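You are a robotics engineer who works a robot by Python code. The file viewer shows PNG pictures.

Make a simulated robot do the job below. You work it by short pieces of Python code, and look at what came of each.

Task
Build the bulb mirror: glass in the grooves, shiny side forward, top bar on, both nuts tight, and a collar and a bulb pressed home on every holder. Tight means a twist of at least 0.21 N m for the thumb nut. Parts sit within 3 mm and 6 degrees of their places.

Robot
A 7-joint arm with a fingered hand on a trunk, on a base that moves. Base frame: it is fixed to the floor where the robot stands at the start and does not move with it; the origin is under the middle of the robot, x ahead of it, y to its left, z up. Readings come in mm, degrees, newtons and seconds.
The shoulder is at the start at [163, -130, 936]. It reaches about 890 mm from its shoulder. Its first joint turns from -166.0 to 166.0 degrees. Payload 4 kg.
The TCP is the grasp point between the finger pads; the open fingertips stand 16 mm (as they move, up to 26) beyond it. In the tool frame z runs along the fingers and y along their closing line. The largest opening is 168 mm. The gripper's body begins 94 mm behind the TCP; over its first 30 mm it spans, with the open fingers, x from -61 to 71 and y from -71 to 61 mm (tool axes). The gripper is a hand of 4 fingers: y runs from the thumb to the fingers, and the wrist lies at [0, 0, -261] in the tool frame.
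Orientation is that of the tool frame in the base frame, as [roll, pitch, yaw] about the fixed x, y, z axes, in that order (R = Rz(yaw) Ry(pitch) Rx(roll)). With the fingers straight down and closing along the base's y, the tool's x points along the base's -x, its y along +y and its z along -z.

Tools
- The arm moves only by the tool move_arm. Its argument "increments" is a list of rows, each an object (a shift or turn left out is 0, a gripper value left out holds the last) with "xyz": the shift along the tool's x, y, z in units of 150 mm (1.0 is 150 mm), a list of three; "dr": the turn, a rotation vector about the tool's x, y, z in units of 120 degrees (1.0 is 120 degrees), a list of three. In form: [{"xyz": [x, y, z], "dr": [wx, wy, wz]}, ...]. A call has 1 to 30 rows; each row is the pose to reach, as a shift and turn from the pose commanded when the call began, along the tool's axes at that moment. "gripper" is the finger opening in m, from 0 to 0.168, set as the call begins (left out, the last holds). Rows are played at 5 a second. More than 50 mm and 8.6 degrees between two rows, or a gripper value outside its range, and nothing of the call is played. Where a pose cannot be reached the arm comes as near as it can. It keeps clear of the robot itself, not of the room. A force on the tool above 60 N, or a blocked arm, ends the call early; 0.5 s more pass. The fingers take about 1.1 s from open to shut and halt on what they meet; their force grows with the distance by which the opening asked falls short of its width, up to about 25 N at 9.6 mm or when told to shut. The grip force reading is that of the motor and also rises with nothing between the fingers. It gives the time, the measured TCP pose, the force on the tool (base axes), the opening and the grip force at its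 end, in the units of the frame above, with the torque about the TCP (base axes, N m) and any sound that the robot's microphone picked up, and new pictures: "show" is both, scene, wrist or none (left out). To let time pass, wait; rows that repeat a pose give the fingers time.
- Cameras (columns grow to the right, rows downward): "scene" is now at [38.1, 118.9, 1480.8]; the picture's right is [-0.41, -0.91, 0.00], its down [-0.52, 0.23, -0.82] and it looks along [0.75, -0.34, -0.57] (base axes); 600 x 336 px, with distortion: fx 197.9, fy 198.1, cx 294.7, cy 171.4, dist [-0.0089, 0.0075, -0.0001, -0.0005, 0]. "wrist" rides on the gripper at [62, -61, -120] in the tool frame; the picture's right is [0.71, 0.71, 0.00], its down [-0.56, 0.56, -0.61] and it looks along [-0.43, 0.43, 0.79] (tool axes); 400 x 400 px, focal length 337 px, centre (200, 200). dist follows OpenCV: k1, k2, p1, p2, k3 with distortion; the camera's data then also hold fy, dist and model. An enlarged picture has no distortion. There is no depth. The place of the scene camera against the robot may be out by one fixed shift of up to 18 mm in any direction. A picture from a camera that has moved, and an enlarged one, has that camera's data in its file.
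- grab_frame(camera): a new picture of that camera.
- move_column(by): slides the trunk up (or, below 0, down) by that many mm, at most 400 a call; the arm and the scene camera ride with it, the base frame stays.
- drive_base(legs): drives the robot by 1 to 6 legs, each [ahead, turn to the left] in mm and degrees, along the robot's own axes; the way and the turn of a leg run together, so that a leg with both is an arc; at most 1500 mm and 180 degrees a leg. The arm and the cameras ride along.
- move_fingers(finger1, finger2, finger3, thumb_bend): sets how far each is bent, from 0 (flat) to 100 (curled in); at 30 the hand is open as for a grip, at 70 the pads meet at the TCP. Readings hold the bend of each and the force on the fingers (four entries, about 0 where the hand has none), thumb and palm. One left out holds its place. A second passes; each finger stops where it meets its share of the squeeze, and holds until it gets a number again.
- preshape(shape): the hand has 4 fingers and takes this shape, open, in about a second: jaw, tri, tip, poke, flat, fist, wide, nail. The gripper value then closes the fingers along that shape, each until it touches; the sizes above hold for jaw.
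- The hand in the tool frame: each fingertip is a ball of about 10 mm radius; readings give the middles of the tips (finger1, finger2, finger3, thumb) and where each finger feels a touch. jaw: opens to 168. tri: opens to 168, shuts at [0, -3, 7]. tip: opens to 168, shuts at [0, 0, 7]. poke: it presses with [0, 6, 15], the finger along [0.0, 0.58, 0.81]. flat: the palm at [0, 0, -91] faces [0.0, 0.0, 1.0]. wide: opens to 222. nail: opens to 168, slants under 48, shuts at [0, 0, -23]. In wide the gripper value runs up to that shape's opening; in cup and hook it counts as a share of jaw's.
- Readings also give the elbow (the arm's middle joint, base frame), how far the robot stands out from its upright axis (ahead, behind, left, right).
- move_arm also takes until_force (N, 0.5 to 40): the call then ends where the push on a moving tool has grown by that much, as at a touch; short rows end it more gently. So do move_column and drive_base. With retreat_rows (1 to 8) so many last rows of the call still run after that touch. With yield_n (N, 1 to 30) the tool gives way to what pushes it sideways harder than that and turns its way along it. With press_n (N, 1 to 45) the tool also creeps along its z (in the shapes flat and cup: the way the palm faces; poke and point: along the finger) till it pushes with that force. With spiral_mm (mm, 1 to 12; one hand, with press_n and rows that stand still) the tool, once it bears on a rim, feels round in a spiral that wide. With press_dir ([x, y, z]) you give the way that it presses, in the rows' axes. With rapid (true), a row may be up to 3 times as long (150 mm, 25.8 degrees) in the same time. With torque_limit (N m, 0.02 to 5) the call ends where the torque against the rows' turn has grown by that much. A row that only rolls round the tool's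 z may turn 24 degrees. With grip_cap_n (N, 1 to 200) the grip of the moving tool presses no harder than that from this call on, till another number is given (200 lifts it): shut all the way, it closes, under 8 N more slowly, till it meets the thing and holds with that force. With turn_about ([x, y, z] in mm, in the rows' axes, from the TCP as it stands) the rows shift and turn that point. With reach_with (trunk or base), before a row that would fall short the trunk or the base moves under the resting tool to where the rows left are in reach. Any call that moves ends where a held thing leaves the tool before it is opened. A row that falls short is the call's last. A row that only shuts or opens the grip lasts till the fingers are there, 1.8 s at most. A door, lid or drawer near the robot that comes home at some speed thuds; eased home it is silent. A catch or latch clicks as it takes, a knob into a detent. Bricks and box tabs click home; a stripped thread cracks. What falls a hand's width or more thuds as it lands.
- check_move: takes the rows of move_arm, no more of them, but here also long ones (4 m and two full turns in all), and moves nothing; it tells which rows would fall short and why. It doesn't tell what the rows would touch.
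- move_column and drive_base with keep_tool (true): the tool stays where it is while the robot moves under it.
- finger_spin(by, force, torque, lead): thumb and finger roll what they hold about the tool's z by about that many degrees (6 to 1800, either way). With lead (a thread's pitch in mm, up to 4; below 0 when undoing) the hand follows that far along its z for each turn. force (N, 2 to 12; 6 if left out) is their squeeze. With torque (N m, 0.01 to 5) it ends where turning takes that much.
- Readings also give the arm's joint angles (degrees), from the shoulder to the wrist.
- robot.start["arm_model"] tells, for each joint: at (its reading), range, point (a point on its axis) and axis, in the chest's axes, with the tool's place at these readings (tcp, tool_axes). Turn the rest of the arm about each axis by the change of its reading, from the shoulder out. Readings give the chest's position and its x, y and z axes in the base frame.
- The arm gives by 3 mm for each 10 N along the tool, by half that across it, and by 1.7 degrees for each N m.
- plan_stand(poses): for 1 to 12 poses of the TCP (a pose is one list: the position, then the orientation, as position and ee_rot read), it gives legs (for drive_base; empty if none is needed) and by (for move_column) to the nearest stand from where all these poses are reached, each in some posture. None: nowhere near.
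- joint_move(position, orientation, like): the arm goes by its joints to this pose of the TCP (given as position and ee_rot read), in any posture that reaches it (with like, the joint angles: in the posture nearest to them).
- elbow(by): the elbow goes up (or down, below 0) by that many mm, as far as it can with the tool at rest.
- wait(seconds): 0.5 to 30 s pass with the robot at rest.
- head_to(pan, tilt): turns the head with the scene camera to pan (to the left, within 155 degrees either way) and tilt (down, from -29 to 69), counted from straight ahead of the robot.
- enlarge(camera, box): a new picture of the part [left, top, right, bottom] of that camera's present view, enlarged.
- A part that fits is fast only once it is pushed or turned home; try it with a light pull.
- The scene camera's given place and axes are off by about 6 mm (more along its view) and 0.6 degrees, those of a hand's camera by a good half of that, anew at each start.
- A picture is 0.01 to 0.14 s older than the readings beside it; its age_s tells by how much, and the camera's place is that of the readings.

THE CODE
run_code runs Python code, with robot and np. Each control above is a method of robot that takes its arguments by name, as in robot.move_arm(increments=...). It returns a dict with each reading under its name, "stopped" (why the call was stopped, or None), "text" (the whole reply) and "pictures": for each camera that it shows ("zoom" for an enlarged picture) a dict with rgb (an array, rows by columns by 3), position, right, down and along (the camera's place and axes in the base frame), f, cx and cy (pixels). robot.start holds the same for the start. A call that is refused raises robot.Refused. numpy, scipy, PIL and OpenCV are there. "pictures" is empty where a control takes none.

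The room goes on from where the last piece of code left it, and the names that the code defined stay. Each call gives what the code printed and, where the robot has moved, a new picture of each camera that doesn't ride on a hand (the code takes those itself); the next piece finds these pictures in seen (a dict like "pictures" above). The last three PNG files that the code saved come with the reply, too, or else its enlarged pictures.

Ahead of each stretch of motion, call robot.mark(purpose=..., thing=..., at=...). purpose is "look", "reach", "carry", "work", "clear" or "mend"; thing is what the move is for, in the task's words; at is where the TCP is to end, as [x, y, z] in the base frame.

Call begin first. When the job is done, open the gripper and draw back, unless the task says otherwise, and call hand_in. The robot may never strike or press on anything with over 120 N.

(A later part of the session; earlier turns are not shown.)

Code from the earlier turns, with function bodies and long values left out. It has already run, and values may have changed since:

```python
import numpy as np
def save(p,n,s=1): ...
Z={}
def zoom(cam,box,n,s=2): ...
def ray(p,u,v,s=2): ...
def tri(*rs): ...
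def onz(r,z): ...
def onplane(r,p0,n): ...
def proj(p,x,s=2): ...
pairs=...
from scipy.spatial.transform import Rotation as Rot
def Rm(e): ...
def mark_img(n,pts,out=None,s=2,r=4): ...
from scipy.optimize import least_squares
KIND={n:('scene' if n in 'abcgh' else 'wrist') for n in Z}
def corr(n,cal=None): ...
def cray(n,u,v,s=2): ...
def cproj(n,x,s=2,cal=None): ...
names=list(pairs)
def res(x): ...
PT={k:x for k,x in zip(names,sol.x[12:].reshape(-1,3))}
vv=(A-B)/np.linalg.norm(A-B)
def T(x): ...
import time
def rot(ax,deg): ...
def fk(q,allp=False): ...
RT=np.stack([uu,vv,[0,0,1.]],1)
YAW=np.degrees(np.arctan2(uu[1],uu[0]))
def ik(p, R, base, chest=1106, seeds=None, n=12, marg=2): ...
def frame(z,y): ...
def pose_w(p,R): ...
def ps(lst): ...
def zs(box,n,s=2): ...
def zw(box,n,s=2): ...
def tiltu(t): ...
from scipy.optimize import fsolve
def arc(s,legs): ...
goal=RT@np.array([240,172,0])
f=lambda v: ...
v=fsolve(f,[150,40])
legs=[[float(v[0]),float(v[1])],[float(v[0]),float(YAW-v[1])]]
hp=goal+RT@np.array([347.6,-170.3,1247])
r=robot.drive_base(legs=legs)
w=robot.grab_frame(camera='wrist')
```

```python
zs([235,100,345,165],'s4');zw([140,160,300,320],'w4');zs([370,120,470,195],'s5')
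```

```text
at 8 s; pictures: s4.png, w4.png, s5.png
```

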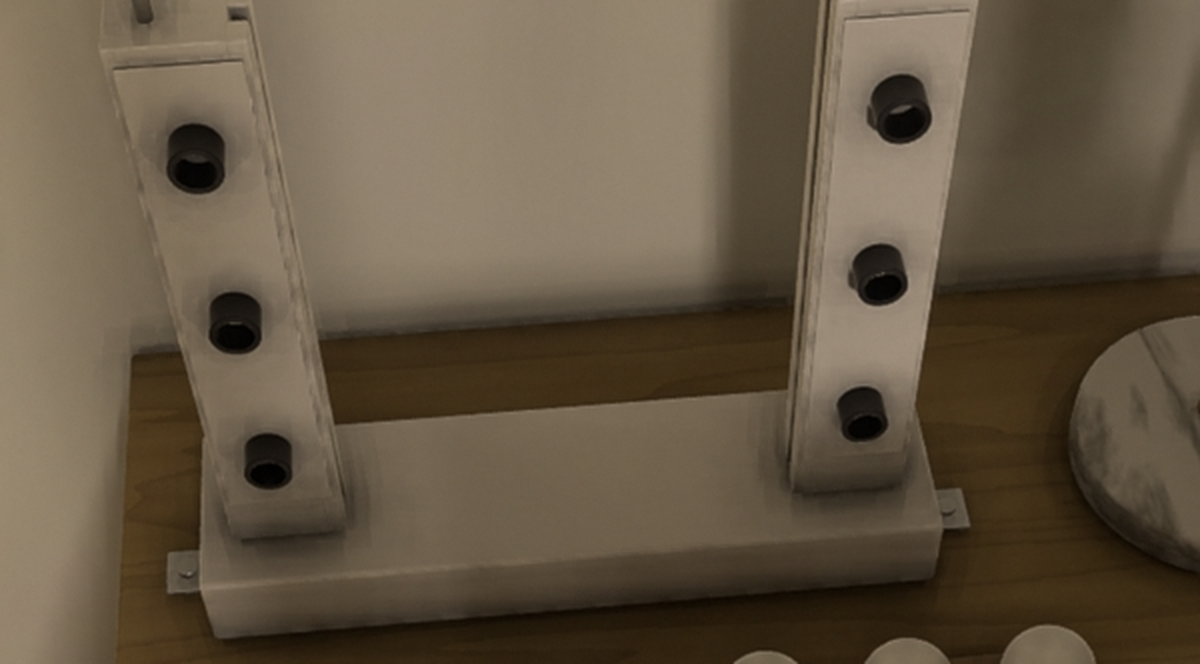

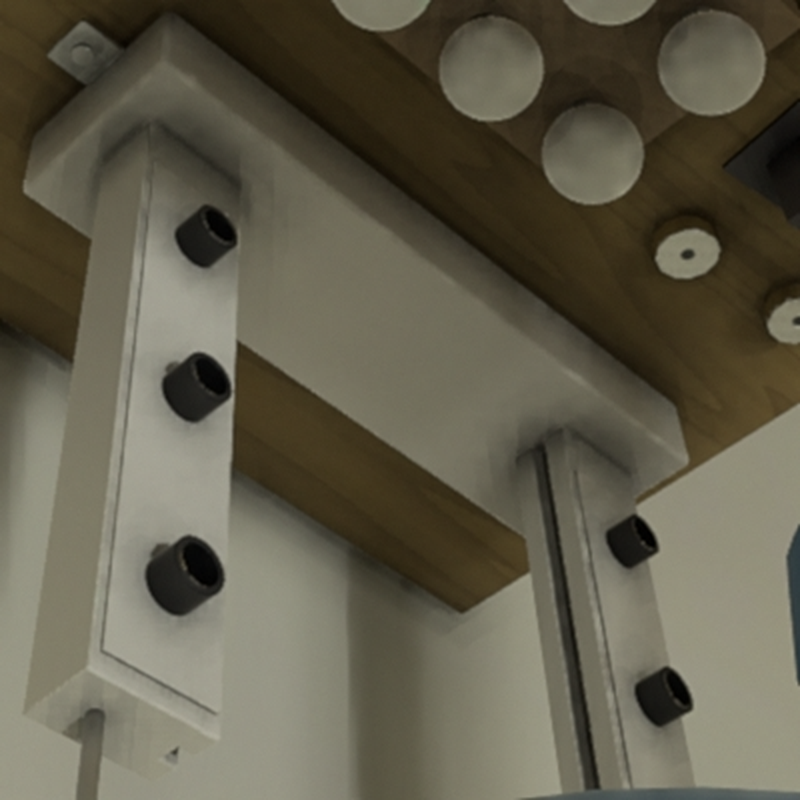

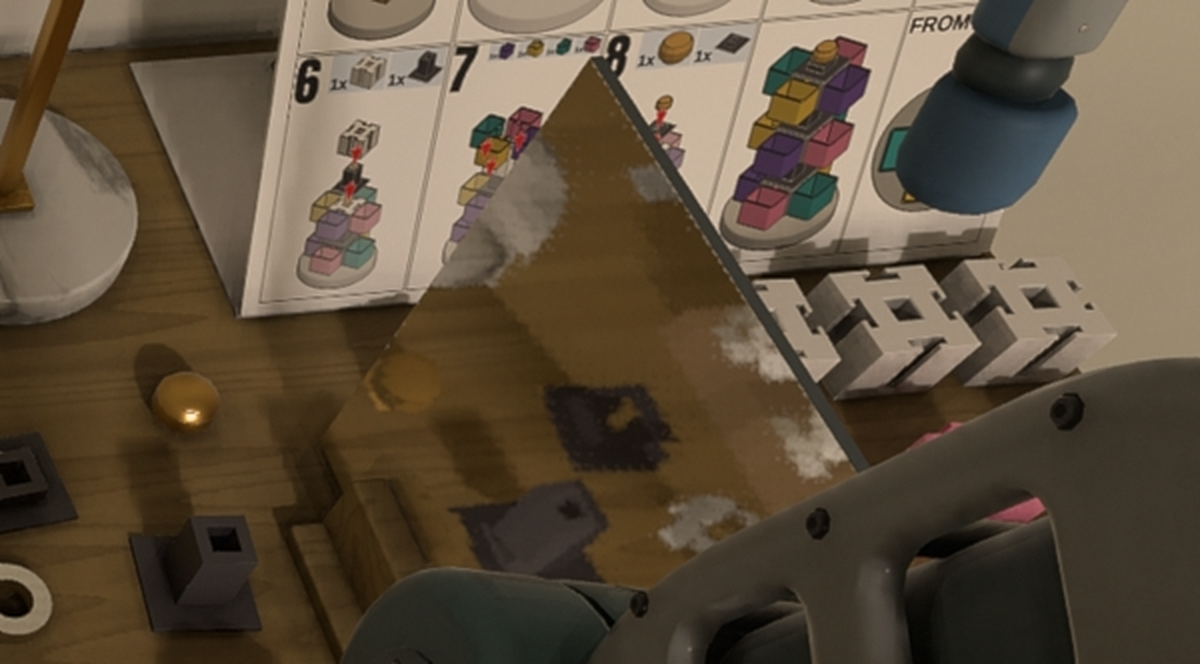

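```python
OBS=[]
def obs(n,d,sig=1.5):
    for k,q in d.items(): OBS.append((k,n,q[0],q[1],sig))
for k,(a,b) in pairs.items():
    if k in('plate',):continue
    for n,u,v in (a,b): OBS.append((k,n,u,v,1.5))
obs('q',dict(colA=(1006,555),colB=(1004,426),colC=(811,595),colD=(765,425),colE=(417,398),nut1=(340,155),nut2=(453,165),barholeR=(696,507),barholeL=(189,393),bulbF1=(900,310),bulbF2=(790,288),bulbF3=(683,267),bulbF4=(577,247),bulbB1=(915,232),bulbB2=(808,213),bulbB3=(704,193),bulbB4=(601,174)))
obs('s1',dict(colA=(1029,425),colB=(961,271),colC=(865,556),colD=(730,356),colE=(354,460),nut1=(142,169),nut2=(273,141),barholeR=(728,516),barholeL=(111,574),bulbF1=(824,187),bulbF2=(705,199),bulbF3=(585,210),bulbF4=(464,222),bulbB1=(797,90),bulbB2=(683,100),bulbB3=(568,111),bulbB4=(451,122),bar_tbr=(755,482),bar_tfr=(767,545),bar_tbl=(77,546),bar_tfl=(76,612)))
obs('w1',dict(colA=(234,60),colB=(91,257),colC=(510,133),colD=(364,410),colE=(676,630),barholeR=(610,313)))
obs('w2',dict(bulbF1=(257,109),bulbF2=(376,219),bulbF3=(486,320),bulbF4=(587,413),bulbB1=(137,226),bulbB2=(256,326),bulbB3=(366,418),bulbB4=(468,503),nut2=(562,603),nut1=(673,670)))
obs('j',dict(studR=(642,107),pR_fr=(726,389),pR_br=(729,330),pR_fl=(490,393),plR_r=(715,421),plR_l=(507,426),hR3=(618,600)),3)
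obs('k',dict(studL=(446,88),hL3=(566,588),pL_fl=(421,379),pL_fr=(667,371),plL_l=(440,411),plL_r=(657,407)),3)
obs('r',dict(studR=(835,109),studL=(363,48)))
obs('s3',dict(studR=(660,76),pR_fr=(715,399),pR_br=(686,304),pR_fl=(450,419),plR_r=(697,437),plR_l=(467,452),hR3=(576,635)),3)
obs('s2',dict(studL=(371,135),pL_fl=(355,470),pL_fr=(629,452),plL_l=(380,507),plL_r=(619,490)),3)
obs('w3',dict(studR=(267,757),pR_fr=(291,344),pR_br=(175,425),pR_fl=(524,471),plR_r=(313,313),plR_l=(519,424),hR3=(488,160)),3)
obs('s4',dict(hR3=(903,120),hR2=(881,284),hR1=(864,424),hL3=(196,170),hL2=(236,335),hL1=(268,472),base_r=(934,578),base_l=(217,639)),2)
obs('w4',dict(hR2=(210,376),hR1=(218,226),hL2=(677,688),hL1=(645,535),base_r=(170,10)),2)
obs('a',dict(base_r=(827,583),base_l=(338,601)),2)
obs('g',dict(gl_far=(537,101)),6);obs('s5',dict(gl_far=(597,59)),3)
LEVEL=[['colA','colB','colC','colD','colE'],['nut1','nut2'],['barholeR','barholeL','bar_tfr','bar_tbr','bar_tfl','bar_tbl'],[k for k in names if k.startswith('bulb')],['studR','studL'],['pR_fr','pR_br','pR_fl','pL_fl','pL_fr'],['hR3','hL3'],['hR2','hL2'],['hR1','hL1'],['base_r','base_l','bar_bfr','tray_bfr'],['plR_r','plR_l','plL_l','plL_r']]
PLUMB=[['hR1','hR2','hR3'],['hL1','hL2','hL3']]
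HEAD={n:0. for n in Z}   # robot heading of each view
STAND={n:0 for n in Z}
for n in ['s1','s2','s3','s4','s5','w1','w2','w3','w4']: HEAD[n]=-21.7;STAND[n]=1
def vkey(n): return (KIND[n],)+tuple(np.round(Z[n]['position'],1))+tuple(np.round(Z[n]['along'],3))
PAR=dict(glob=np.zeros(15),stand={0:np.zeros(3)},view={})
def corr(n,par=None):
    par=par or PAR;p=Z[n];g=par['glob']
    B=np.stack([p['right'],p['down'],p['along']],1).astype(float);U,_,Vt=np.linalg.svd(B);B=U@Vt
    pos=np.array(p['position'],float)
    if KIND[n]=='scene': c=g[:6];pos=pos+rot([0,0,1],HEAD.get(n,CURHEAD))@g[12:15]
    else: c=g[6:12]
    c=c+par['view'].get(vkey(n),0)
    pos=pos+B@c[:3];B=B@Rot.from_rotvec(np.radians(c[3:6])).as_matrix()
    st=par['stand'].get(STAND.get(n,CURSTAND))
    if st is not None:
        Rz=rot([0,0,1],st[2]);pos=Rz@(pos-[285,76,0])+[285+st[0],76+st[1],0];B=Rz@B
    q=dict(p);q['position']=pos;q['right'],q['down'],q['along']=B.T
    return q
CURHEAD=-21.7;CURSTAND=1
EXTRA=[]   # functions (points dict, cams dict) -> residuals
def BA(verbose=True,sv=(0.5,0.06)):
    global PAR,PT
    nm=sorted({o[0] for o in OBS});vs=sorted({o[1] for o in OBS}|{'g'});vk=sorted({vkey(n) for n in vs});sts=sorted({STAND.get(n,CURSTAND) for n in vs}-{CURSTAND})
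    X0=np.array([PT[k] if k in PT else tri(*[cray(o[1],o[2],o[3]) for o in OBS if o[0]==k])[0] for k in nm])
    n1=15+3*len(sts);n2=n1+6*len(vk)
    def un(x): return dict(glob=x[:15],stand={s:x[15+3*i:18+3*i] for i,s in enumerate(sts)},view={k:x[n1+6*i:n1+6*i+6] for i,k in enumerate(vk)}),dict(zip(nm,x[n2:].reshape(-1,3)))
    def res(x):
        par,P=un(x);C={n:corr(n,par) for n in vs};r=[]
        for k,n,u,v,sg in OBS: r+=list((proj(C[n],P[k])-[u,v])/sg)
        for g in LEVEL:
            zz=np.array([P[k][2] for k in g]);r+=list((zz-zz.mean())/0.25)
        for g in PLUMB:
            zz=np.array([P[k][:2] for k in g]);r+=list(((zz-zz.mean(0))/0.25).ravel())
        for f in EXTRA: r+=list(f(P,C))
        r+=list(x[:15]/np.array([3.5,3.5,6,.4,.4,.4,2,2,3,.25,.25,.25,9,9,9]))
        r+=list((x[15:n1].reshape(-1,3)/[2,2,.2]).ravel())+list((x[n1:n2].reshape(-1,6)/([sv[0]]*3+[sv[1]]*3)).ravel())
        return np.array(r)
    x0=np.r_[PAR['glob'],np.array([PAR['stand'].get(s,np.zeros(3)) for s in sts]).ravel(),np.array([PAR['view'].get(k,np.zeros(6)) for k in vk]).ravel(),X0.ravel()]
    s=least_squares(res,x0,loss='soft_l1',f_scale=2,x_scale='jac',max_nfev=25)
    PAR,P=un(s.x);PT.update(P)
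    cov=np.linalg.inv(s.jac.T@s.jac);sd=np.sqrt(np.diag(cov));SD=dict(zip(nm,sd[n2:].reshape(-1,3)))
    if verbose:
        print('glob',PAR['glob'].round(2),'\nsd',sd[:15].round(2),PAR['stand'],'rms',np.sqrt((s.fun**2).mean()))
        e=np.linalg.norm(s.fun[:2*len(OBS)].reshape(-1,2),axis=1)
        print('worst',[(OBS[i][:2],round(e[i],1)) for i in np.argsort(-e)[:6]])
    return SD
t0=time.time();SD=BA();print(time.time()-t0)
for k in SD: print(k,T(PT[k]),SD[k].round(1))
print({k:v.round(2) for k,v in PAR['view'].items()})
```

```text
glob [ -1.01   2.6   -5.72  -0.16  -0.13   0.56  -0.35   1.89 -11.63  -0.2
  -0.19   0.07  -5.17   1.65  -2.15] 
sd [3.16 3.1  4.04 0.17 0.18 0.16 1.91 2.22 6.19 0.14 0.18 0.18 4.52 6.09
 5.75] {0: array([-1.8264707 ,  0.70869302, -0.07780774])} rms 1.6529498240473084
worst [(('bar_bfr', 'b'), np.float64(8.8)), (('tray_bfr', 'b'), np.float64(6.5)), (('hL2', 'w4'), np.float64(6.4)), (('bar_tfr', 'f'), np.float64(6.1)), (('bar_bfr', 'f'), np.float64(5.6)), (('nut1', 'w2'), np.float64(4.6))]
23.807058811187744
bar_bfr [486.8 173.  799.7] [4.6 4.6 9. ]
bar_tbl [529.1 482.9 828.9] [5.  6.4 8.2]
bar_tbr [522.7 177.7 829. ] [4.2 4.  8.2]
bar_tfl [499.1 483.3 828.9] [4.9 6.5 8.2]
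bar_tfr [493.1 178.5 829. ] [4.1 4.1 8.2]
barholeL [514.5 468.4 828.9] [4.9 6.3 8.2]
barholeR [508.3 192.6 828.9] [4.2 4.1 8.2]
base_l [816.9 467.8 799.8] [7.3 5.8 9. ]
base_r [812.1 138.3 799.8] [6.  3.7 9. ]
bulbB1 [732.8 111.  830.2] [5.1 3.3 8.4]
bulbB2 [733.1 171.6 830.2] [5.3 3.6 8.4]
bulbB3 [733.1 232.  830.2] [5.4 4.  8.4]
bulbB4 [733.  293.1 830.3] [5.6 4.5 8.4]
bulbF1 [671.8 110.8 830.2] [4.7 3.4 8.4]
bulbF2 [672.2 171.4 830.2] [4.9 3.7 8.4]
bulbF3 [672.2 232.2 830.2] [5.  4.1 8.4]
bulbF4 [672.3 293.1 830.2] [5.2 4.6 8.4]
colA [550.2  32.  793. ] [4.  3.1 8.6]
colB [636.5  41.8 793.1] [4.4 3.1 8.6]
colC [495.6 126.  793. ] [4.  3.7 8.6]
colD [602.4 168.7 793.2] [4.5 3.8 8.6]
colE [570.3 358.9 793.1] [4.9 5.3 8.6]
gl_far [ 700.7 -145.3 1057.2] [5.3 6.6 8.3]
hL1 [824.2 425.4 898.1] [6.7 5.3 8.1]
hL2 [824.2 425.4 978.7] [6.7 5.3 7.4]
hL3 [ 824.2  425.5 1058.2] [6.7 5.3 6.9]
hR1 [819.5 175.6 901.1] [5.8 3.6 8.1]
hR2 [819.5 175.5 978.8] [5.8 3.6 7.4]
hR3 [ 819.4  175.5 1058. ] [5.8 3.5 6.9]
nut1 [742.8 457.7 800.5] [6.3 5.8 8.7]
nut2 [752.  387.6 800.6] [6.1 5.2 8.7]
pL_fl [ 839.1  449.9 1100.4] [7.  5.5 6.6]
pL_fr [ 838.   400.1 1100.4] [6.8 5.1 6.6]
pR_br [ 860.3  149.8 1100.3] [6.2 3.4 6.6]
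pR_fl [ 832.2  198.6 1100.1] [6.1 3.7 6.6]
pR_fr [ 831.7  150.  1100.2] [5.9 3.4 6.6]
plL_l [ 836.9  447.  1093.8] [7.  5.5 6.7]
plL_r [ 836.   403.2 1093.7] [6.8 5.1 6.7]
plR_l [ 830.8  195.6 1093.5] [6.1 3.7 6.7]
plR_r [ 830.5  152.8 1093.6] [6.  3.4 6.7]
studL [ 854.1  434.9 1155.6] [7.1 5.3 6.3]
studR [ 846.1  164.3 1155.4] [6.1 3.4 6.3]
tray_bfr [633.2  77.1 799.7] [4.8 3.3 9. ]
tray_tfr [639.3  80.5 806.7] [4.7 3.2 8.7]
{('scene', np.float64(23.9), np.float64(155.5), np.float64(1535.0), np.float64(0.556), np.float64(-0.049), np.float64(-0.83)): array([-0.69,  0.01, -0.17, -0.22, -0.33, -0.07]), ('scene', np.float64(38.1), np.float64(118.9), np.float64(1480.8), np.float64(0.747), np.float64(-0.335), np.float64(-0.574)): array([-0.1 ,  0.74, -2.67, -0.13, -0.02, -0.04]), ('scene', np.float64(363.6), np.float64(211.2), np.float64(1535.0), np.float64(0.498), np.float64(-0.251), np.float64(-0.83)): array([ 0.12,  0.51,  1.06, -0.05, -0.1 ,  0.38]), ('wrist', np.float64(285.2), np.float64(-232.4), np.float64(1276.4), np.float64(0.435), np.float64(0.434), np.float64(-0.789)): array([-0.05,  0.07, -0.63, -0.11, -0.04,  0.26]), ('wrist', np.float64(463.3), np.float64(-246.2), np.float64(1367.4), np.float64(0.564), np.float64(0.244), np.float64(-0.789)): array([-0.04,  1.16, -0.47, -0.1 , -0.2 , -0.19])}
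at 8 s; pictures: none, as the robot has not moved
```

```python
LEVEL[9]=['bar_bfr','tray_bfr'];LEVEL.append(['base_r','base_l'])
def BA(verbose=True,sv=(0.5,0.06)):
    global PAR,PT
    nm=sorted({o[0] for o in OBS});vs=sorted({o[1] for o in OBS}|{'g'});vk=sorted({vkey(n) for n in vs});sts=sorted({STAND.get(n,CURSTAND) for n in vs}-{CURSTAND})
    X0=np.array([PT[k] if k in PT else tri(*[cray(o[1],o[2],o[3]) for o in OBS if o[0]==k])[0] for k in nm])
    n1=15+3*len(sts);n2=n1+6*len(vk)
    ip=np.array([nm.index(o[0]) for o in OBS]);iv=np.array([vs.index(o[1]) for o in OBS]);UV=np.array([o[2:4] for o in OBS],float);SG=np.array([o[4] for o in OBS])
    F=np.array([[Z[n]['f'],Z[n]['cx'],Z[n]['cy']] for n in vs])[iv]
    def un(x): return dict(glob=x[:15],stand={s:x[15+3*i:18+3*i] for i,s in enumerate(sts)},view={k:x[n1+6*i:n1+6*i+6] for i,k in enumerate(vk)}),dict(zip(nm,x[n2:].reshape(-1,3)))
    cache={}
    def res(x):
        par,P=un(x);key=x[:n2].tobytes()
        if key not in cache:
            if len(cache)>400: cache.clear()
            C={n:corr(n,par) for n in vs};cache[key]=(C,np.array([C[n]['position'] for n in vs])[iv],np.array([[C[n]['right'],C[n]['down'],C[n]['along']] for n in vs])[iv])
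        C,O,B=cache[key]
        q=np.einsum('nij,nj->ni',B,x[n2:].reshape(-1,3)[ip]-O)
        r=[(((F[:,1:]+F[:,:1]*q[:,:2]/q[:,2:]+.5)*2-.5-UV)/SG[:,None]).ravel()]
        for g in LEVEL:
            zz=np.array([P[k][2] for k in g]);r.append((zz-zz.mean())/0.25)
        for g in PLUMB:
            zz=np.array([P[k][:2] for k in g]);r.append(((zz-zz.mean(0))/0.25).ravel())
        for f in EXTRA: r.append(np.array(f(P,C)))
        r.append(x[:15]/np.array([3.5,3.5,6,.4,.4,.4,2,2,3,.25,.25,.25,9,9,9]))
        r+=[(x[15:n1].reshape(-1,3)/[2,2,.2]).ravel(),(x[n1:n2].reshape(-1,6)/([sv[0]]*3+[sv[1]]*3)).ravel()]
        return np.concatenate(r)
    x=np.r_[PAR['glob'],np.array([PAR['stand'].get(s,np.zeros(3)) for s in sts]).ravel(),np.array([PAR['view'].get(k,np.zeros(6)) for k in vk]).ravel(),X0.ravel()]
    for it in range(6):
        r0=res(x);J=np.zeros((len(r0),len(x)))
        for i in range(len(x)-1,-1,-1):
            y=x.copy();y[i]+=1e-4;J[:,i]=(res(y)-r0)/1e-4
        w=np.ones(len(r0));m=2*len(OBS);w[:m]=1/np.sqrt(np.maximum(1,abs(r0[:m])/2)) if it else 1
        dx=np.linalg.lstsq(J*w[:,None],-r0*w,rcond=None)[0];x=x+dx
        if it and abs(dx).max()<0.02:break
    r0=res(x);PAR,P=un(x);PT.update(P)
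    sd=np.sqrt(np.diag(np.linalg.inv(J.T@J)));SD=dict(zip(nm,sd[n2:].reshape(-1,3)))
    if verbose:
        print('glob',PAR['glob'].round(2),'\nsd',sd[:15].round(2),PAR['stand'],'rms',np.sqrt((r0**2).mean()).round(2))
        e=np.linalg.norm(r0[:2*len(OBS)].reshape(-1,2),axis=1)
        print('worst',[(OBS[i][:2],float(e[i].round(1))) for i in np.argsort(-e)[:6]])
    return SD
np.set_printoptions(suppress=True,linewidth=170)
t0=time.time();SD=BA();print(time.time()-t0)
for k in SD: print(k,T(PT[k]),SD[k].round(1))
for k,v in PAR['view'].items(): print(k[0],v.round(2))
```

```text
glob [-2.29  2.81  1.79 -0.52 -0.15 -0.13 -0.41  0.19 -0.96 -0.34  0.05  0.11 -2.79  9.59 -9.07] 
sd [2.87 2.38 2.98 0.12 0.14 0.13 1.87 1.91 2.78 0.11 0.14 0.14 3.55 4.62 4.01] {0: array([-0.22941586,  0.24447082,  0.04676386])} rms 0.42
worst [(('bar_tfr', 'f'), 4.0), (('colA', 'q'), 1.9), (('bar_tfr', 'b'), 1.6), (('colE', 's1'), 1.6), (('tray_tfr', 'b'), 1.3), (('hR3', 's3'), 1.2)]
1.6773154735565186
bar_bfr [493.1 184.1 779.3] [2.6 3.3 5.7]
bar_tbl [525.  485.3 822.4] [3.2 5.1 5.2]
bar_tbr [523.1 183.9 822.4] [2.6 3.2 5.2]
bar_tfl [495.4 485.4 822.4] [3.1 5.2 5.2]
bar_tfr [493.9 184.6 822.5] [2.5 3.2 5.2]
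barholeL [510.5 470.8 822.4] [3.1 5.1 5.2]
barholeR [508.6 198.5 822.4] [2.6 3.3 5.2]
base_l [818.4 477.2 780.5] [4.9 4.7 6. ]
base_r [819.2 147.2 780.5] [4.  2.8 5.9]
bulbB1 [733.2 119.1 822. ] [3.3 2.6 5.4]
bulbB2 [732.8 179.5 821.9] [3.4 2.9 5.4]
bulbB3 [732.2 239.7 821.9] [3.5 3.2 5.4]
bulbB4 [731.6 300.5 822. ] [3.7 3.6 5.4]
bulbF1 [672.5 118.5 821.9] [3.  2.6 5.3]
bulbF2 [672.3 178.9 821.9] [3.1 2.9 5.3]
bulbF3 [671.7 239.5 821.9] [3.2 3.3 5.3]
bulbF4 [671.2 300.1 821.9] [3.3 3.6 5.4]
colA [551.3  39.  786.7] [2.5 2.4 5.5]
colB [637.   49.4 786.8] [2.7 2.4 5.6]
colC [496.4 132.1 786.8] [2.5 2.9 5.5]
colD [602.1 175.3 786.8] [2.8 3.  5.5]
colE [568.3 363.5 786.8] [3.1 4.2 5.5]
gl_far [ 710.8 -134.9 1046.9] [4.  6.1 6. ]
hL1 [828.7 438.5 879.1] [4.6 4.3 5.2]
hL2 [828.7 438.4 959. ] [4.6 4.3 4.6]
hL3 [ 828.7  438.4 1039.7] [4.6 4.3 4. ]
hR1 [828.9 187.  879. ] [3.9 2.8 5.2]
hR2 [828.9 187.  959. ] [3.9 2.8 4.6]
hR3 [ 828.9  187.  1039.7] [3.9 2.8 4. ]
nut1 [740.  464.1 790.9] [4.2 4.6 5.7]
nut2 [750.2 394.8 790.9] [4.  4.1 5.7]
pL_fl [ 845.1  463.3 1080.2] [4.8 4.4 3.8]
pL_fr [ 845.3  413.4 1080.2] [4.7 4.1 3.8]
pR_br [ 873.8  162.1 1080.3] [4.2 2.7 3.8]
pR_fl [ 844.8  211.9 1080.2] [4.1 2.9 3.8]
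pR_fr [ 844.6  162.3 1080.2] [4.  2.7 3.8]
plL_l [ 843.   460.3 1073.6] [4.8 4.4 3.9]
plL_r [ 843.2  416.4 1073.5] [4.7 4.1 3.9]
plR_l [ 843.1  208.7 1073.5] [4.1 2.9 3.8]
plR_r [ 843.3  165.  1073.5] [4.  2.7 3.8]
studL [ 859.5  448.6 1137. ] [4.9 4.3 3.5]
studR [ 859.5  177.  1136.9] [4.2 2.7 3.5]
tray_bfr [642.1  88.9 779.3] [2.9 2.6 5.7]
tray_tfr [641.2  88.7 797.2] [3.1 2.6 5.8]
scene [ 0.04 -0.1   0.11  0.   -0.   -0.01]
scene [-0.14 -0.06 -0.    0.01  0.01  0.  ]
scene [ 0.06  0.21 -0.1  -0.02 -0.01  0.  ]
wrist [ 0.13 -0.11 -0.19  0.01  0.02 -0.02]
wrist [-0.16  0.12  0.17 -0.02 -0.02  0.03]
at 8 s; pictures: none, as the robot has not moved
```

```python
from scipy.spatial.transform import Slerp
EXTRA.append(lambda P,C:[(np.linalg.norm(P['studL']-P['studR'])-270)/1.0,(np.linalg.norm(P['bulbF1']-P['bulbF4'])-180)/1.0])
SD=BA(False)
for k in ['studL','studR','gl_far','base_r','colA','hR1','pR_fr']: print(k,T(PT[k]),SD[k].round(1))
LAST=r;LOG=[]
def meas(r=None):
    r=r or LAST; return RT.T@np.array(r['position']),RT.T@Rm(r['ee_rot'])
CAMOFF=np.array([62,-61.3,-119.5])
def campose():
    p=robot.grab_frame(camera='wrist')['pictures']['wrist'];return p
CMD=list(meas())
def rows_for(poses,base=None):
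    p0,R0=base or CMD;out=[]
    for p,R in poses:
        out.append({'xyz':[float(a) for a in R0.T@(np.array(p,float)-p0)/150],'dr':[float(a) for a in np.degrees(Rot.from_matrix(R0.T@R).as_rotvec())/120]})
    return out
def check(poses):
    return robot.check_move(increments=rows_for(poses))['text']
def ang(A,B): return np.degrees(np.linalg.norm(Rot.from_matrix(A.T@B).as_rotvec()))
def Rz(a): return rot([0,0,1],a)
def down(az):  # fingers down, camera at table azimuth az
    return Rz(az+45)@np.array([[-1.,0,0],[0,1,0],[0,0,-1]]).T@np.eye(3) if False else Rz(az+135)@np.diag([-1.,1,-1])
print(meas()[0],meas()[1].round(3),down(-136).round(3))
def Rv(t): return rot([0,1,0],-t)   # tips swing away from the robot by t
GR=down(180);GF=down(270)
base=[([605,-134,1120],GR),([605,-134,968],GR),([605,-134,1040],GR),([640,100,1240],down(225))]
for t,zb in [(10,1100),(9,1095),(8,1090),(8,1085),(7,1085),(6,1080),(5,1075),(3,1060),(0,1030)]:
    a=np.radians(t);p=(860-178*np.sin(a),312,zb+178*np.cos(a))
    print(t,zb,check(base+[(p,Rv(t)@GF)]))
```

```text
studL [ 857.6  445.3 1138.5] [3.1 2.8 2.9]
studR [ 857.6  175.3 1138.4] [2.8 2.4 2.9]
gl_far [ 709.7 -134.9 1048.8] [3.8 6.1 5.4]
base_r [817.6 145.6 784. ] [3.  2.5 3.8]
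colA [551.2  38.2 790.2] [2.4 2.2 3.3]
hR1 [827.2 185.2 882. ] [2.7 2.4 3.4]
pR_fr [ 842.8  160.6 1082. ] [2.7 2.4 3. ]
[ 582.75364193   -6.76482176 1247.4       ] [[-1.     0.019  0.   ]
 [ 0.019  1.     0.   ]
 [ 0.     0.    -1.   ]] [[-1.     0.017  0.   ]
 [ 0.017  1.     0.   ]
 [ 0.     0.    -1.   ]]
10 1100 would fall short: row 5 (row 5: joint 6 at its end (1 is at the shoulder); short by 5.0 mm and 1.0 degrees; another posture of the arm reaches the last pose; with reach_with the robot looks for a place from which the rows are in reach)
fingertips at the last pose, as now bent (base frame): [[803.0, -39.0, 1257.0], [850.0, 84.0, 1257.0], [971.0, 38.0, 1280.0], [925.0, -85.0, 1280.0]]
9 1095 would fall short: row 5 (row 5: joint 6 at its end (1 is at the shoulder); short by 9.0 mm and 1.0 degrees; no clear posture reaches the last pose from here; it does with the base 100.0 mm ahead and 0.0 to the left; it does with the tool turned by [-14.0, -6.0, -2.0] degrees about the base axes; with reach_with the robot looks for a place from which the rows are in reach)
fingertips at the last pose, as now bent (base frame): [[806.0, -40.0, 1254.0], [852.0, 83.0, 1254.0], [974.0, 37.0, 1274.0], [928.0, -86.0, 1274.0]]
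8 1090 would fall short: row 5 (row 5: joint 6 at its end (1 is at the shoulder); short by 13.0 mm and 2.0 degrees; no clear posture reaches the last pose from here; it does with the base 100.0 mm ahead and 0.0 to the left; it does with the tool turned by [-14.0, -6.0, -1.0] degrees about the base axes; with reach_with the robot looks for a place from which the rows are in reach)
fingertips at the last pose, as now bent (base frame): [[808.0, -41.0, 1250.0], [855.0, 82.0, 1250.0], [977.0, 36.0, 1269.0], [930.0, -87.0, 1269.0]]
8 1085 every row is in reach
fingertips at the last pose, as now bent (base frame): [[808.0, -41.0, 1245.0], [855.0, 82.0, 1245.0], [977.0, 36.0, 1264.0], [930.0, -87.0, 1264.0]]
7 1085 would fall short: row 5 (row 5: joint 6 at its end (1 is at the shoulder); short by 19.0 mm and 3.0 degrees; no clear posture reaches the last pose from here; it does with the base 100.0 mm ahead and 0.0 to the left; it does with the tool turned by [-14.0, -6.0, -1.0] degrees about the base axes; with reach_with the robot looks for a place from which the rows are in reach)
fingertips at the last pose, as now bent (base frame): [[811.0, -42.0, 1247.0], [857.0, 81.0, 1247.0], [980.0, 35.0, 1263.0], [933.0, -88.0, 1263.0]]
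6 1080 would fall short: row 5 (row 5: joint 6 at its end (1 is at the shoulder); short by 22.0 mm and 3.0 degrees; no clear posture reaches the last pose from here; it does with the base 100.0 mm ahead and 0.0 to the left; it does with the tool turned by [-14.0, -6.0, -1.0] degrees about the base axes; with reach_with the robot looks for a place from which the rows are in reach)
fingertips at the last pose, as now bent (base frame): [[814.0, -43.0, 1243.0], [860.0, 80.0, 1243.0], [983.0, 34.0, 1257.0], [936.0, -89.0, 1257.0]]
5 1075 would fall short: row 5 (row 5: joint 6 at its end (1 is at the shoulder); short by 26.0 mm and 4.0 degrees; no clear posture reaches the last pose from here; it does with the base 100.0 mm ahead and 0.0 to the left; it does with the tool turned by [-14.0, -6.0, -1.0] degrees about the base axes; with reach_with the robot looks for a place from which the rows are in reach)
fingertips at the last pose, as now bent (base frame): [[816.0, -44.0, 1240.0], [863.0, 79.0, 1240.0], [985.0, 33.0, 1251.0], [939.0, -90.0, 1251.0]]
3 1060 would fall short: row 5 (row 5: joint 6 at its end (1 is at the shoulder); short by 24.0 mm and 4.0 degrees; no clear posture reaches the last pose from here; it does with the base 100.0 mm ahead and 0.0 to the left; it does with the tool turned by [-14.0, -6.0, -1.0] degrees about the base axes; with reach_with the robot looks for a place from which the rows are in reach)
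fingertips at the last pose, as now bent (base frame): [[822.0, -46.0, 1227.0], [868.0, 77.0, 1227.0], [991.0, 31.0, 1234.0], [945.0, -92.0, 1234.0]]
0 1030 would fall short: row 5 (row 5: joint 6 at its end (1 is at the shoulder); short by 10.0 mm and 1.0 degrees; no clear posture reaches the last pose from here; it does with the base 100.0 mm ahead and 0.0 to the left; it does with the tool turned by [-14.0, -6.0, 0.0] degrees about the base axes; with reach_with the robot looks for a place from which the rows are in reach)
fingertips at the last pose, as now bent (base frame): [[830.0, -49.0, 1201.0], [876.0, 74.0, 1201.0], [1000.0, 28.0, 1201.0], [953.0, -96.0, 1201.0]]
at 8 s; pictures: scene
```

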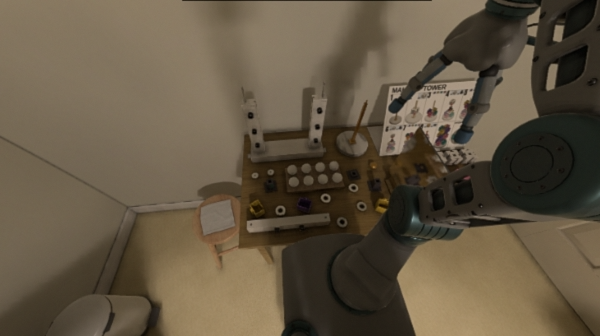

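```python
def path(wps,start=None,W=2.0):
    # wps: (p,R,mm per row); corners and ends are eased by a moving mean W rows wide
    p0,R0=start or CMD;ts=[0];ps=[np.array(p0,float)];Rs=[R0]
    for w in wps:
        p=np.array(w[0],float);R=w[1];v=w[2] if len(w)>2 else 45
        a=ang(Rs[-1],R);rv=Rot.from_matrix(Rs[-1].T@R).as_rotvec()
        ts.append(ts[-1]+max(np.linalg.norm(p-ps[-1])/v,a/8.2,1e-3));ps.append(p);Rs.append(R)
    ts=np.array(ts);ps=np.array(ps);n=int(np.ceil(ts[-1]+W-1e-6));k=(ts[-1]+W)/n
    sl=Slerp(ts,Rot.from_matrix(np.array(Rs)));out=[]
    for i in range(1,n+1):
        tt=np.clip(i*k-np.linspace(0,W,21),0,ts[-1])
        out.append((np.array([np.interp(tt,ts,ps[:,j]).mean() for j in range(3)]),sl(tt).mean().as_matrix()))
    out[-1]=(ps[-1],Rs[-1]);return out
def brief(r):
    p,R=meas(r)
    s=f"t={r['clock']} p={p.round(1)} cmd={np.round(CMD[0],1)} dR={np.degrees(Rot.from_matrix(R@CMD[1].T).as_rotvec()).round(1)} F={(RT.T@np.array(r['wrist_force'])).round(1)} M={(RT.T@np.array(r['wrist_torque'])).round(2)} w={r['width']} g={r['gripper_force']} q={r['joint angles']} stop={r['stopped']}"
    known=('clock','position','ee_rot','wrist_force','wrist_torque','width','gripper_force','shape','bend','finger forces','fingertips','joint angles','elbow','trunk travel','robot x','stands out','chest','head pan')
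    ex=[l for l in r['text'].split('\n') if not l.startswith(known)]
    print(s,*(['|',' ; '.join(ex)] if ex else []))
def play(poses,quiet=False,**kw):
    global CMD,LAST
    for i in range(0,len(poses),30):
        ch=poses[i:i+30]
        r=robot.move_arm(increments=rows_for(ch),**kw);LAST=r
        odd=r['stopped'] or any(k in kw for k in('press_n','yield_n','spiral_mm')) or 'short' in r['text']
        CMD=list(meas(r)) if odd else [np.array(ch[-1][0],float),ch[-1][1]]
        LOG.append((r['clock'],np.array(ch[-1][0]),meas(r)[0],r['joint angles']))
        if not quiet: brief(r)
        if r['stopped'] or 'short' in r['text']: break
    return r
def go(wps,W=2.0,**kw): return play(path(wps,W=W),**kw)
def mark(purpose,thing,p): robot.mark(purpose=purpose,thing=thing,at=[float(a) for a in (RT@np.array(p,float)).round(1)])
def full(n='wf',s=2): zw([0,0,400,400],n,s)
def TP(k): return RT.T@PT[k]
tgt=[605,-134,1125]
mark('reach','glass',[605,-134,968])
r=go([(tgt,GR)],gripper=0.110)
full('w5');zs([330,100,470,200],'s6')
```

```text
t=9.8 p=[ 604.5 -133.7 1125.7] cmd=[ 605. -134. 1125.] dR=[ 0.1 -0.1  0. ] F=[-0.7 -0.2 -0.4] M=[ 0.01 -0.03  0.  ] w=110.7 g=0.0 q=[59.2, -24.2, -11.0, 104.9, -1.8, 86.1, -79.3] stop=None | joints allow a turn about the tool's z of: [280.0, -100.0]
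at 10 s; pictures: scene, w5.png, s6.png
```

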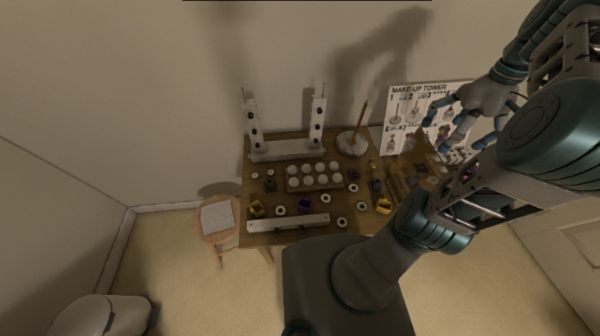

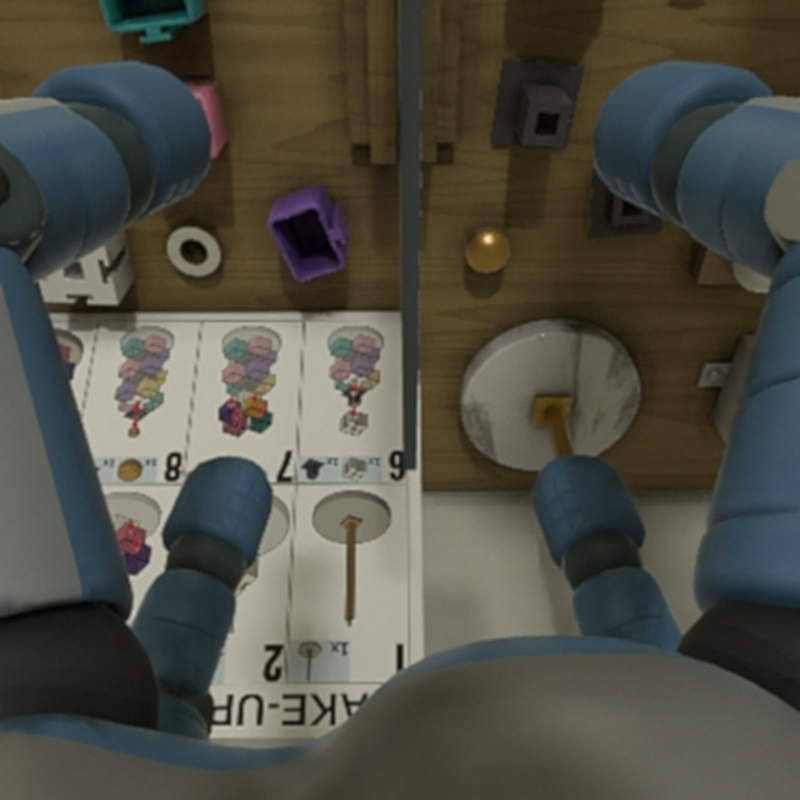

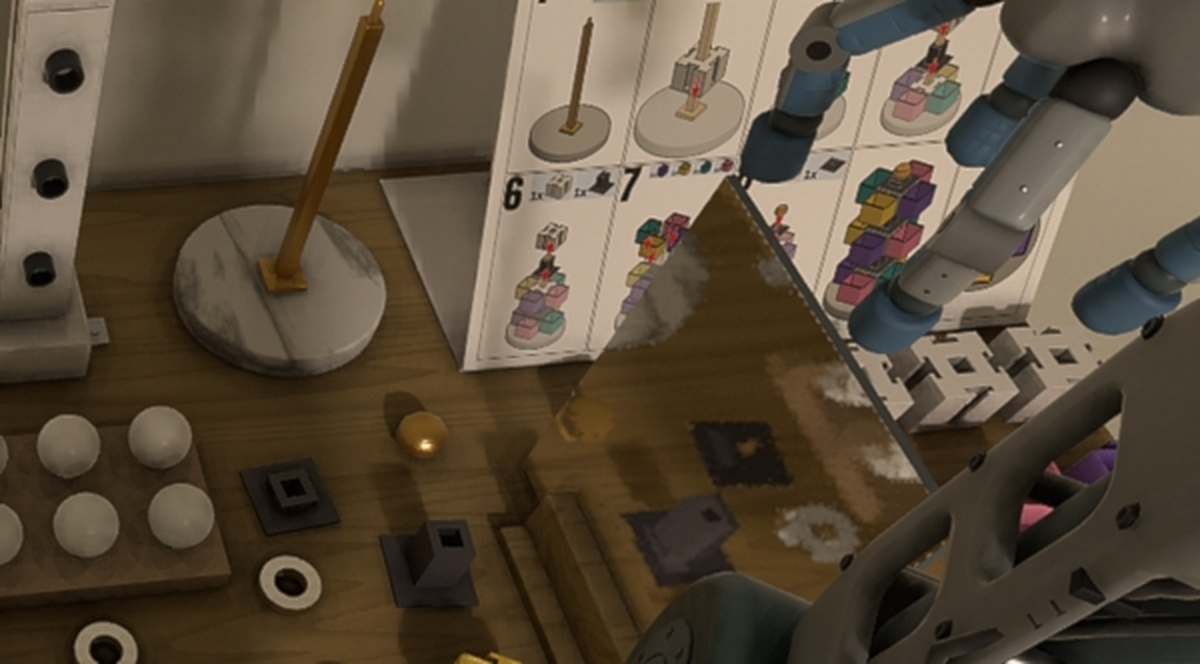

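```python
zw([165,170,245,250],'w6');zw([70,0,300,230],'w7');zs([390,115,450,160],'s7')
```

```text
at 10 s; pictures: w6.png, w7.png, s7.png
```

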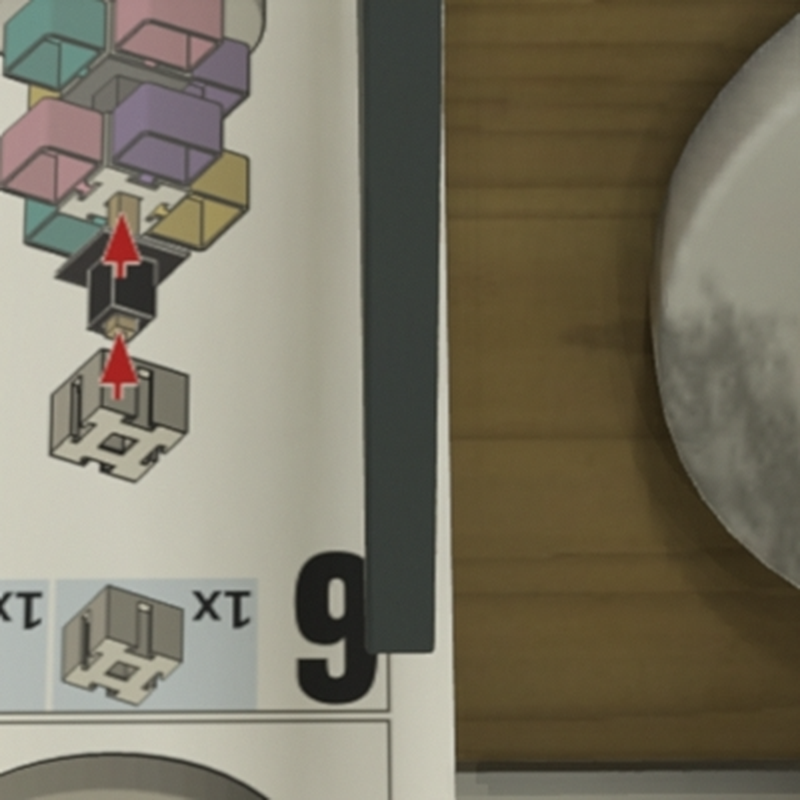

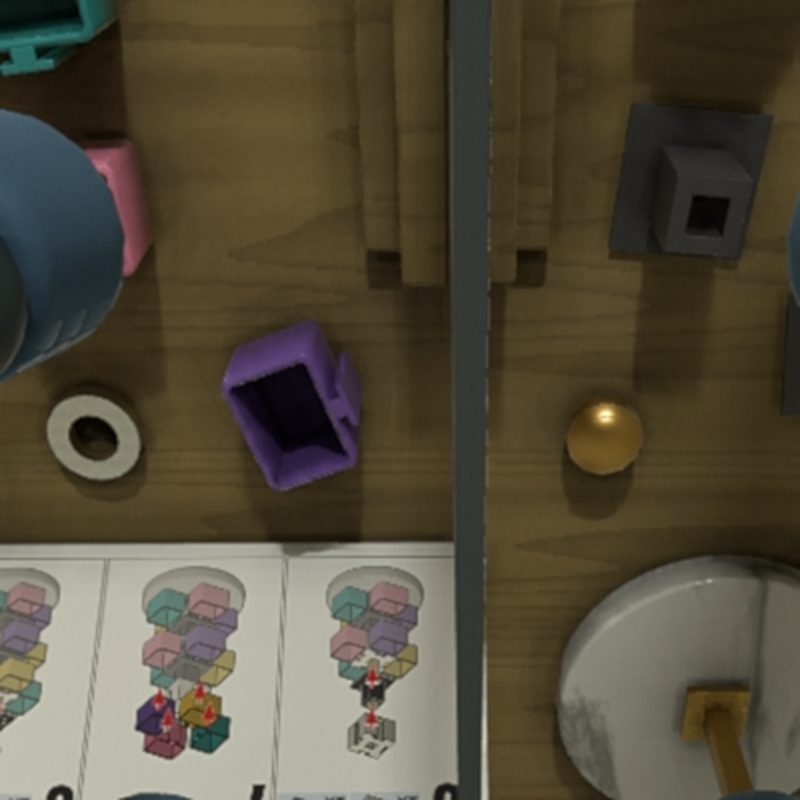

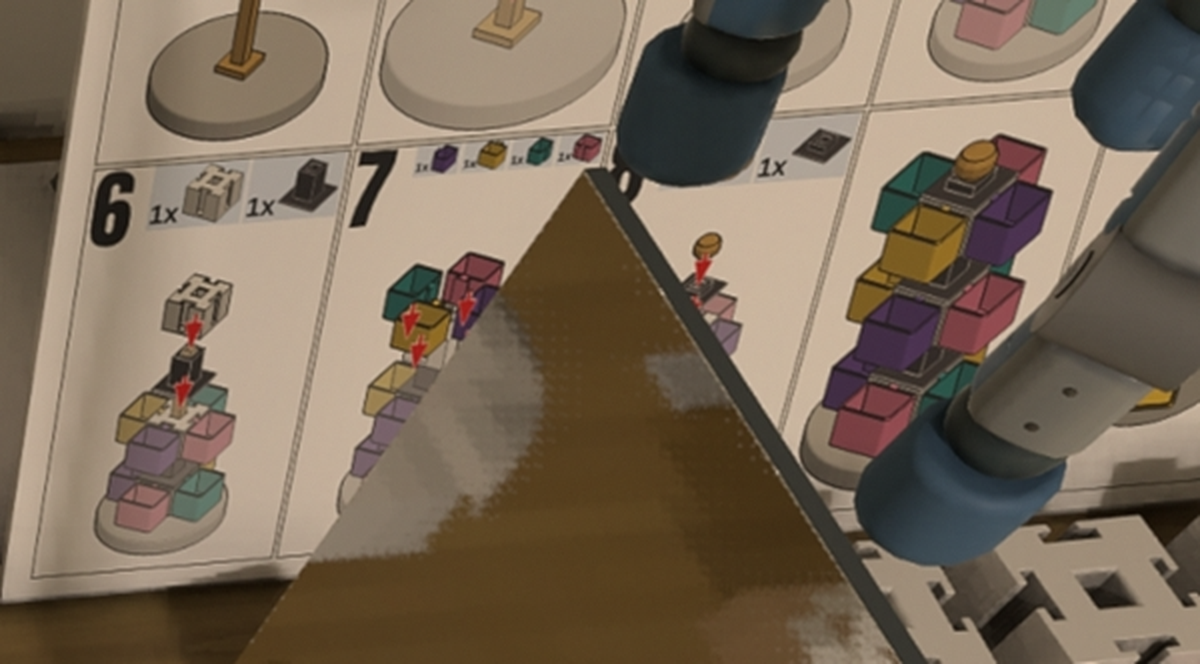

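```python
obs('w6',dict(gl_far=(401,652)),3);obs('s7',dict(gl_far=(595,169)),3)
obs('w7',dict(colF=(94,436),gball=(604,437),blk=(708,215),plt1=(773,114),plt2=(633,103)));obs('h',dict(colF=(676,170),blk=(244,274),plt1=(186,383),plt2=(299,384)),2.5)
obs('s5',dict(gball=(185,400),blk=(226,540),plt1=(153,630),plt2=(260,628)),2);obs('s1',dict(gball=(1125,87),blk=(1161,215)),2)
LEVEL[0].append('colF')
SD=BA()
for k in ['gl_far','colF','studL','studR','base_r','colA','hR1','pR_fr']: print(k,T(PT[k]),SD[k].round(1))
zt=PT['gl_far'][2]
print('edge',[T(onz(cray('w6',*q),zt)) for q in [(367,652),(434,652),(361,5),(442,5)]])
print('edge',[T(onz(cray('w7',*q),zt)) for q in [(450,5),(493,5),(455,400),(487,400)]])
print('near corner',T(onz(cray('h',653,74),zt)),T(onz(cray('g',688,373),zt)))
gn=onz(cray('h',653,74),zt)
print('bottom',T(onplane(cray('h',522,574),gn,vv)))
# grooves
zp=PT['pR_fr'][2]
for n,qs in [('s3',[(436,358),(475,353),(480,378),(443,381)]),('s2',[(592,391),(630,389),(631,416),(593,417)]),('w3',[(414,506),(452,482),(483,499),(447,521)])]:
    print(n,[T(onz(cray(n,*q),zp)) for q in qs])
```

```text
glob [-2.23  2.78  2.49 -0.53 -0.14 -0.1   0.31  0.61 -0.3  -0.35  0.04  0.15 -1.71  8.65 -9.75] 
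sd [2.81 2.35 2.93 0.11 0.14 0.13 1.36 1.69 2.33 0.1  0.13 0.14 2.56 3.54 3.86] {0: array([0.96626854, 0.15363785, 0.07184799])} rms 0.42
worst [(('bar_tfr', 'f'), 4.0), (('colA', 'q'), 2.0), (('bar_tfr', 'b'), 1.6), (('colE', 's1'), 1.6), (('tray_tfr', 'b'), 1.4), (('hR3', 's3'), 1.2)]
gl_far [ 705.5 -129.  1053.1] [2.3 1.7 3.1]
colF [ 737.4 -283.6  789.7] [1.9 1.9 3.2]
studL [ 857.7  446.7 1137.8] [2.6 2.4 2.9]
studR [ 857.6  176.6 1137.8] [2.3 1.9 2.8]
base_r [817.4 147.  783.4] [2.3 1.9 3.7]
colA [550.9  39.6 789.7] [1.5 1.4 3.2]
hR1 [827.1 186.5 881.3] [2.1 1.9 3.3]
pR_fr [ 842.8  161.9 1081.4] [2.2 1.9 2.9]
edge [array([ 705.5, -131.7, 1053.1]), array([ 705.5, -126.3, 1053.1]), array([ 644. , -132.2, 1053.1]), array([ 644.1, -126.7, 1053.1])]
edge [array([ 543.4, -133.2, 1053.1]), array([ 543.4, -127. , 1053.1]), array([ 603.6, -132.5, 1053.1]), array([ 603.7, -126.9, 1053.1])]
near corner [ 493.5 -130.9 1053.1] [ 494.1 -130.2 1053.1]
bottom [ 492.4 -130.9  797.5]
s3 [array([ 860.4,  211.5, 1081.4]), array([ 861.1,  204. , 1081.4]), array([ 853.6,  204.2, 1081.4]), array([ 853.5,  211.3, 1081.4])]
s2 [array([ 861.5,  418.9, 1081.4]), array([ 861.4,  411.9, 1081.4]), array([ 853.5,  411.7, 1081.4]), array([ 853.9,  418.6, 1081.4])]
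w3 [array([ 862.8,  204.5, 1081.4]), array([ 853.4,  204.6, 1081.4]), array([ 853.5,  211.5, 1081.4]), array([ 862.3,  211.3, 1081.4])]
at 10 s; pictures: none, as the robot has not moved
```

```python
GR=down(180.4)
r=go([([599.5,-129.7,1070],GR,40),([599.5,-129.7,971],GR,30)],gripper=0.060)
full('w8')
print(r['text'])
```

```text
t=11.5 p=[ 598.4 -128.8  970.7] cmd=[ 599.5 -129.7  971. ] dR=[0.1 0.1 0.1] F=[-0.  -0.8  0.2] M=[-0.02  0.02 -0.03] w=58.9 g=0.0 q=[60.0, -25.9, -4.6, 130.4, -0.3, 54.3, -80.5] stop=None | joints allow a turn about the tool's z of: [280.0, -100.0]
clock: 11.5
position: [514.8, -331.1, 970.7]
ee_rot: [180.0, -0.2, 114.9]
wrist_force: [-0.3, -0.7, 0.2]
wrist_torque: [-0.01, 0.03, -0.03]
width: 58.9
gripper_force: 0.0
shape: jaw
bend: [56.0, 56.0, 56.0, 56.0]
finger forces: [0.1, 0.0, 0.0, 0.0, 0.0, 0.1]
fingertips: [[38.7, -0.3, 7.1], [-0.2, 39.2, 7.1], [-38.8, -0.8, 7.8], [0.2, -38.9, 6.8]]
joint angles: [60.0, -25.9, -4.6, 130.4, -0.3, 54.3, -80.5]
elbow: [375.4, -123.4, 1366.8]
joints allow a turn about the tool's z of: [280.0, -100.0]
trunk travel left (down, up): [-590.0, 0.0]
robot x, y, heading: [283.3, 78.3, -21.7]
stands out: [434.0, 260.0, 267.0, 361.0]
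chest position: [285.0, 75.3, 1106.4]
chest axes: [[0.9291, -0.3698, 0.0], [0.3698, 0.9291, 0.0001], [0.0, -0.0001, 1.0]]
head pan, tilt: [-5.1, 56.1]
at 11 s; pictures: scene, w8.png
```

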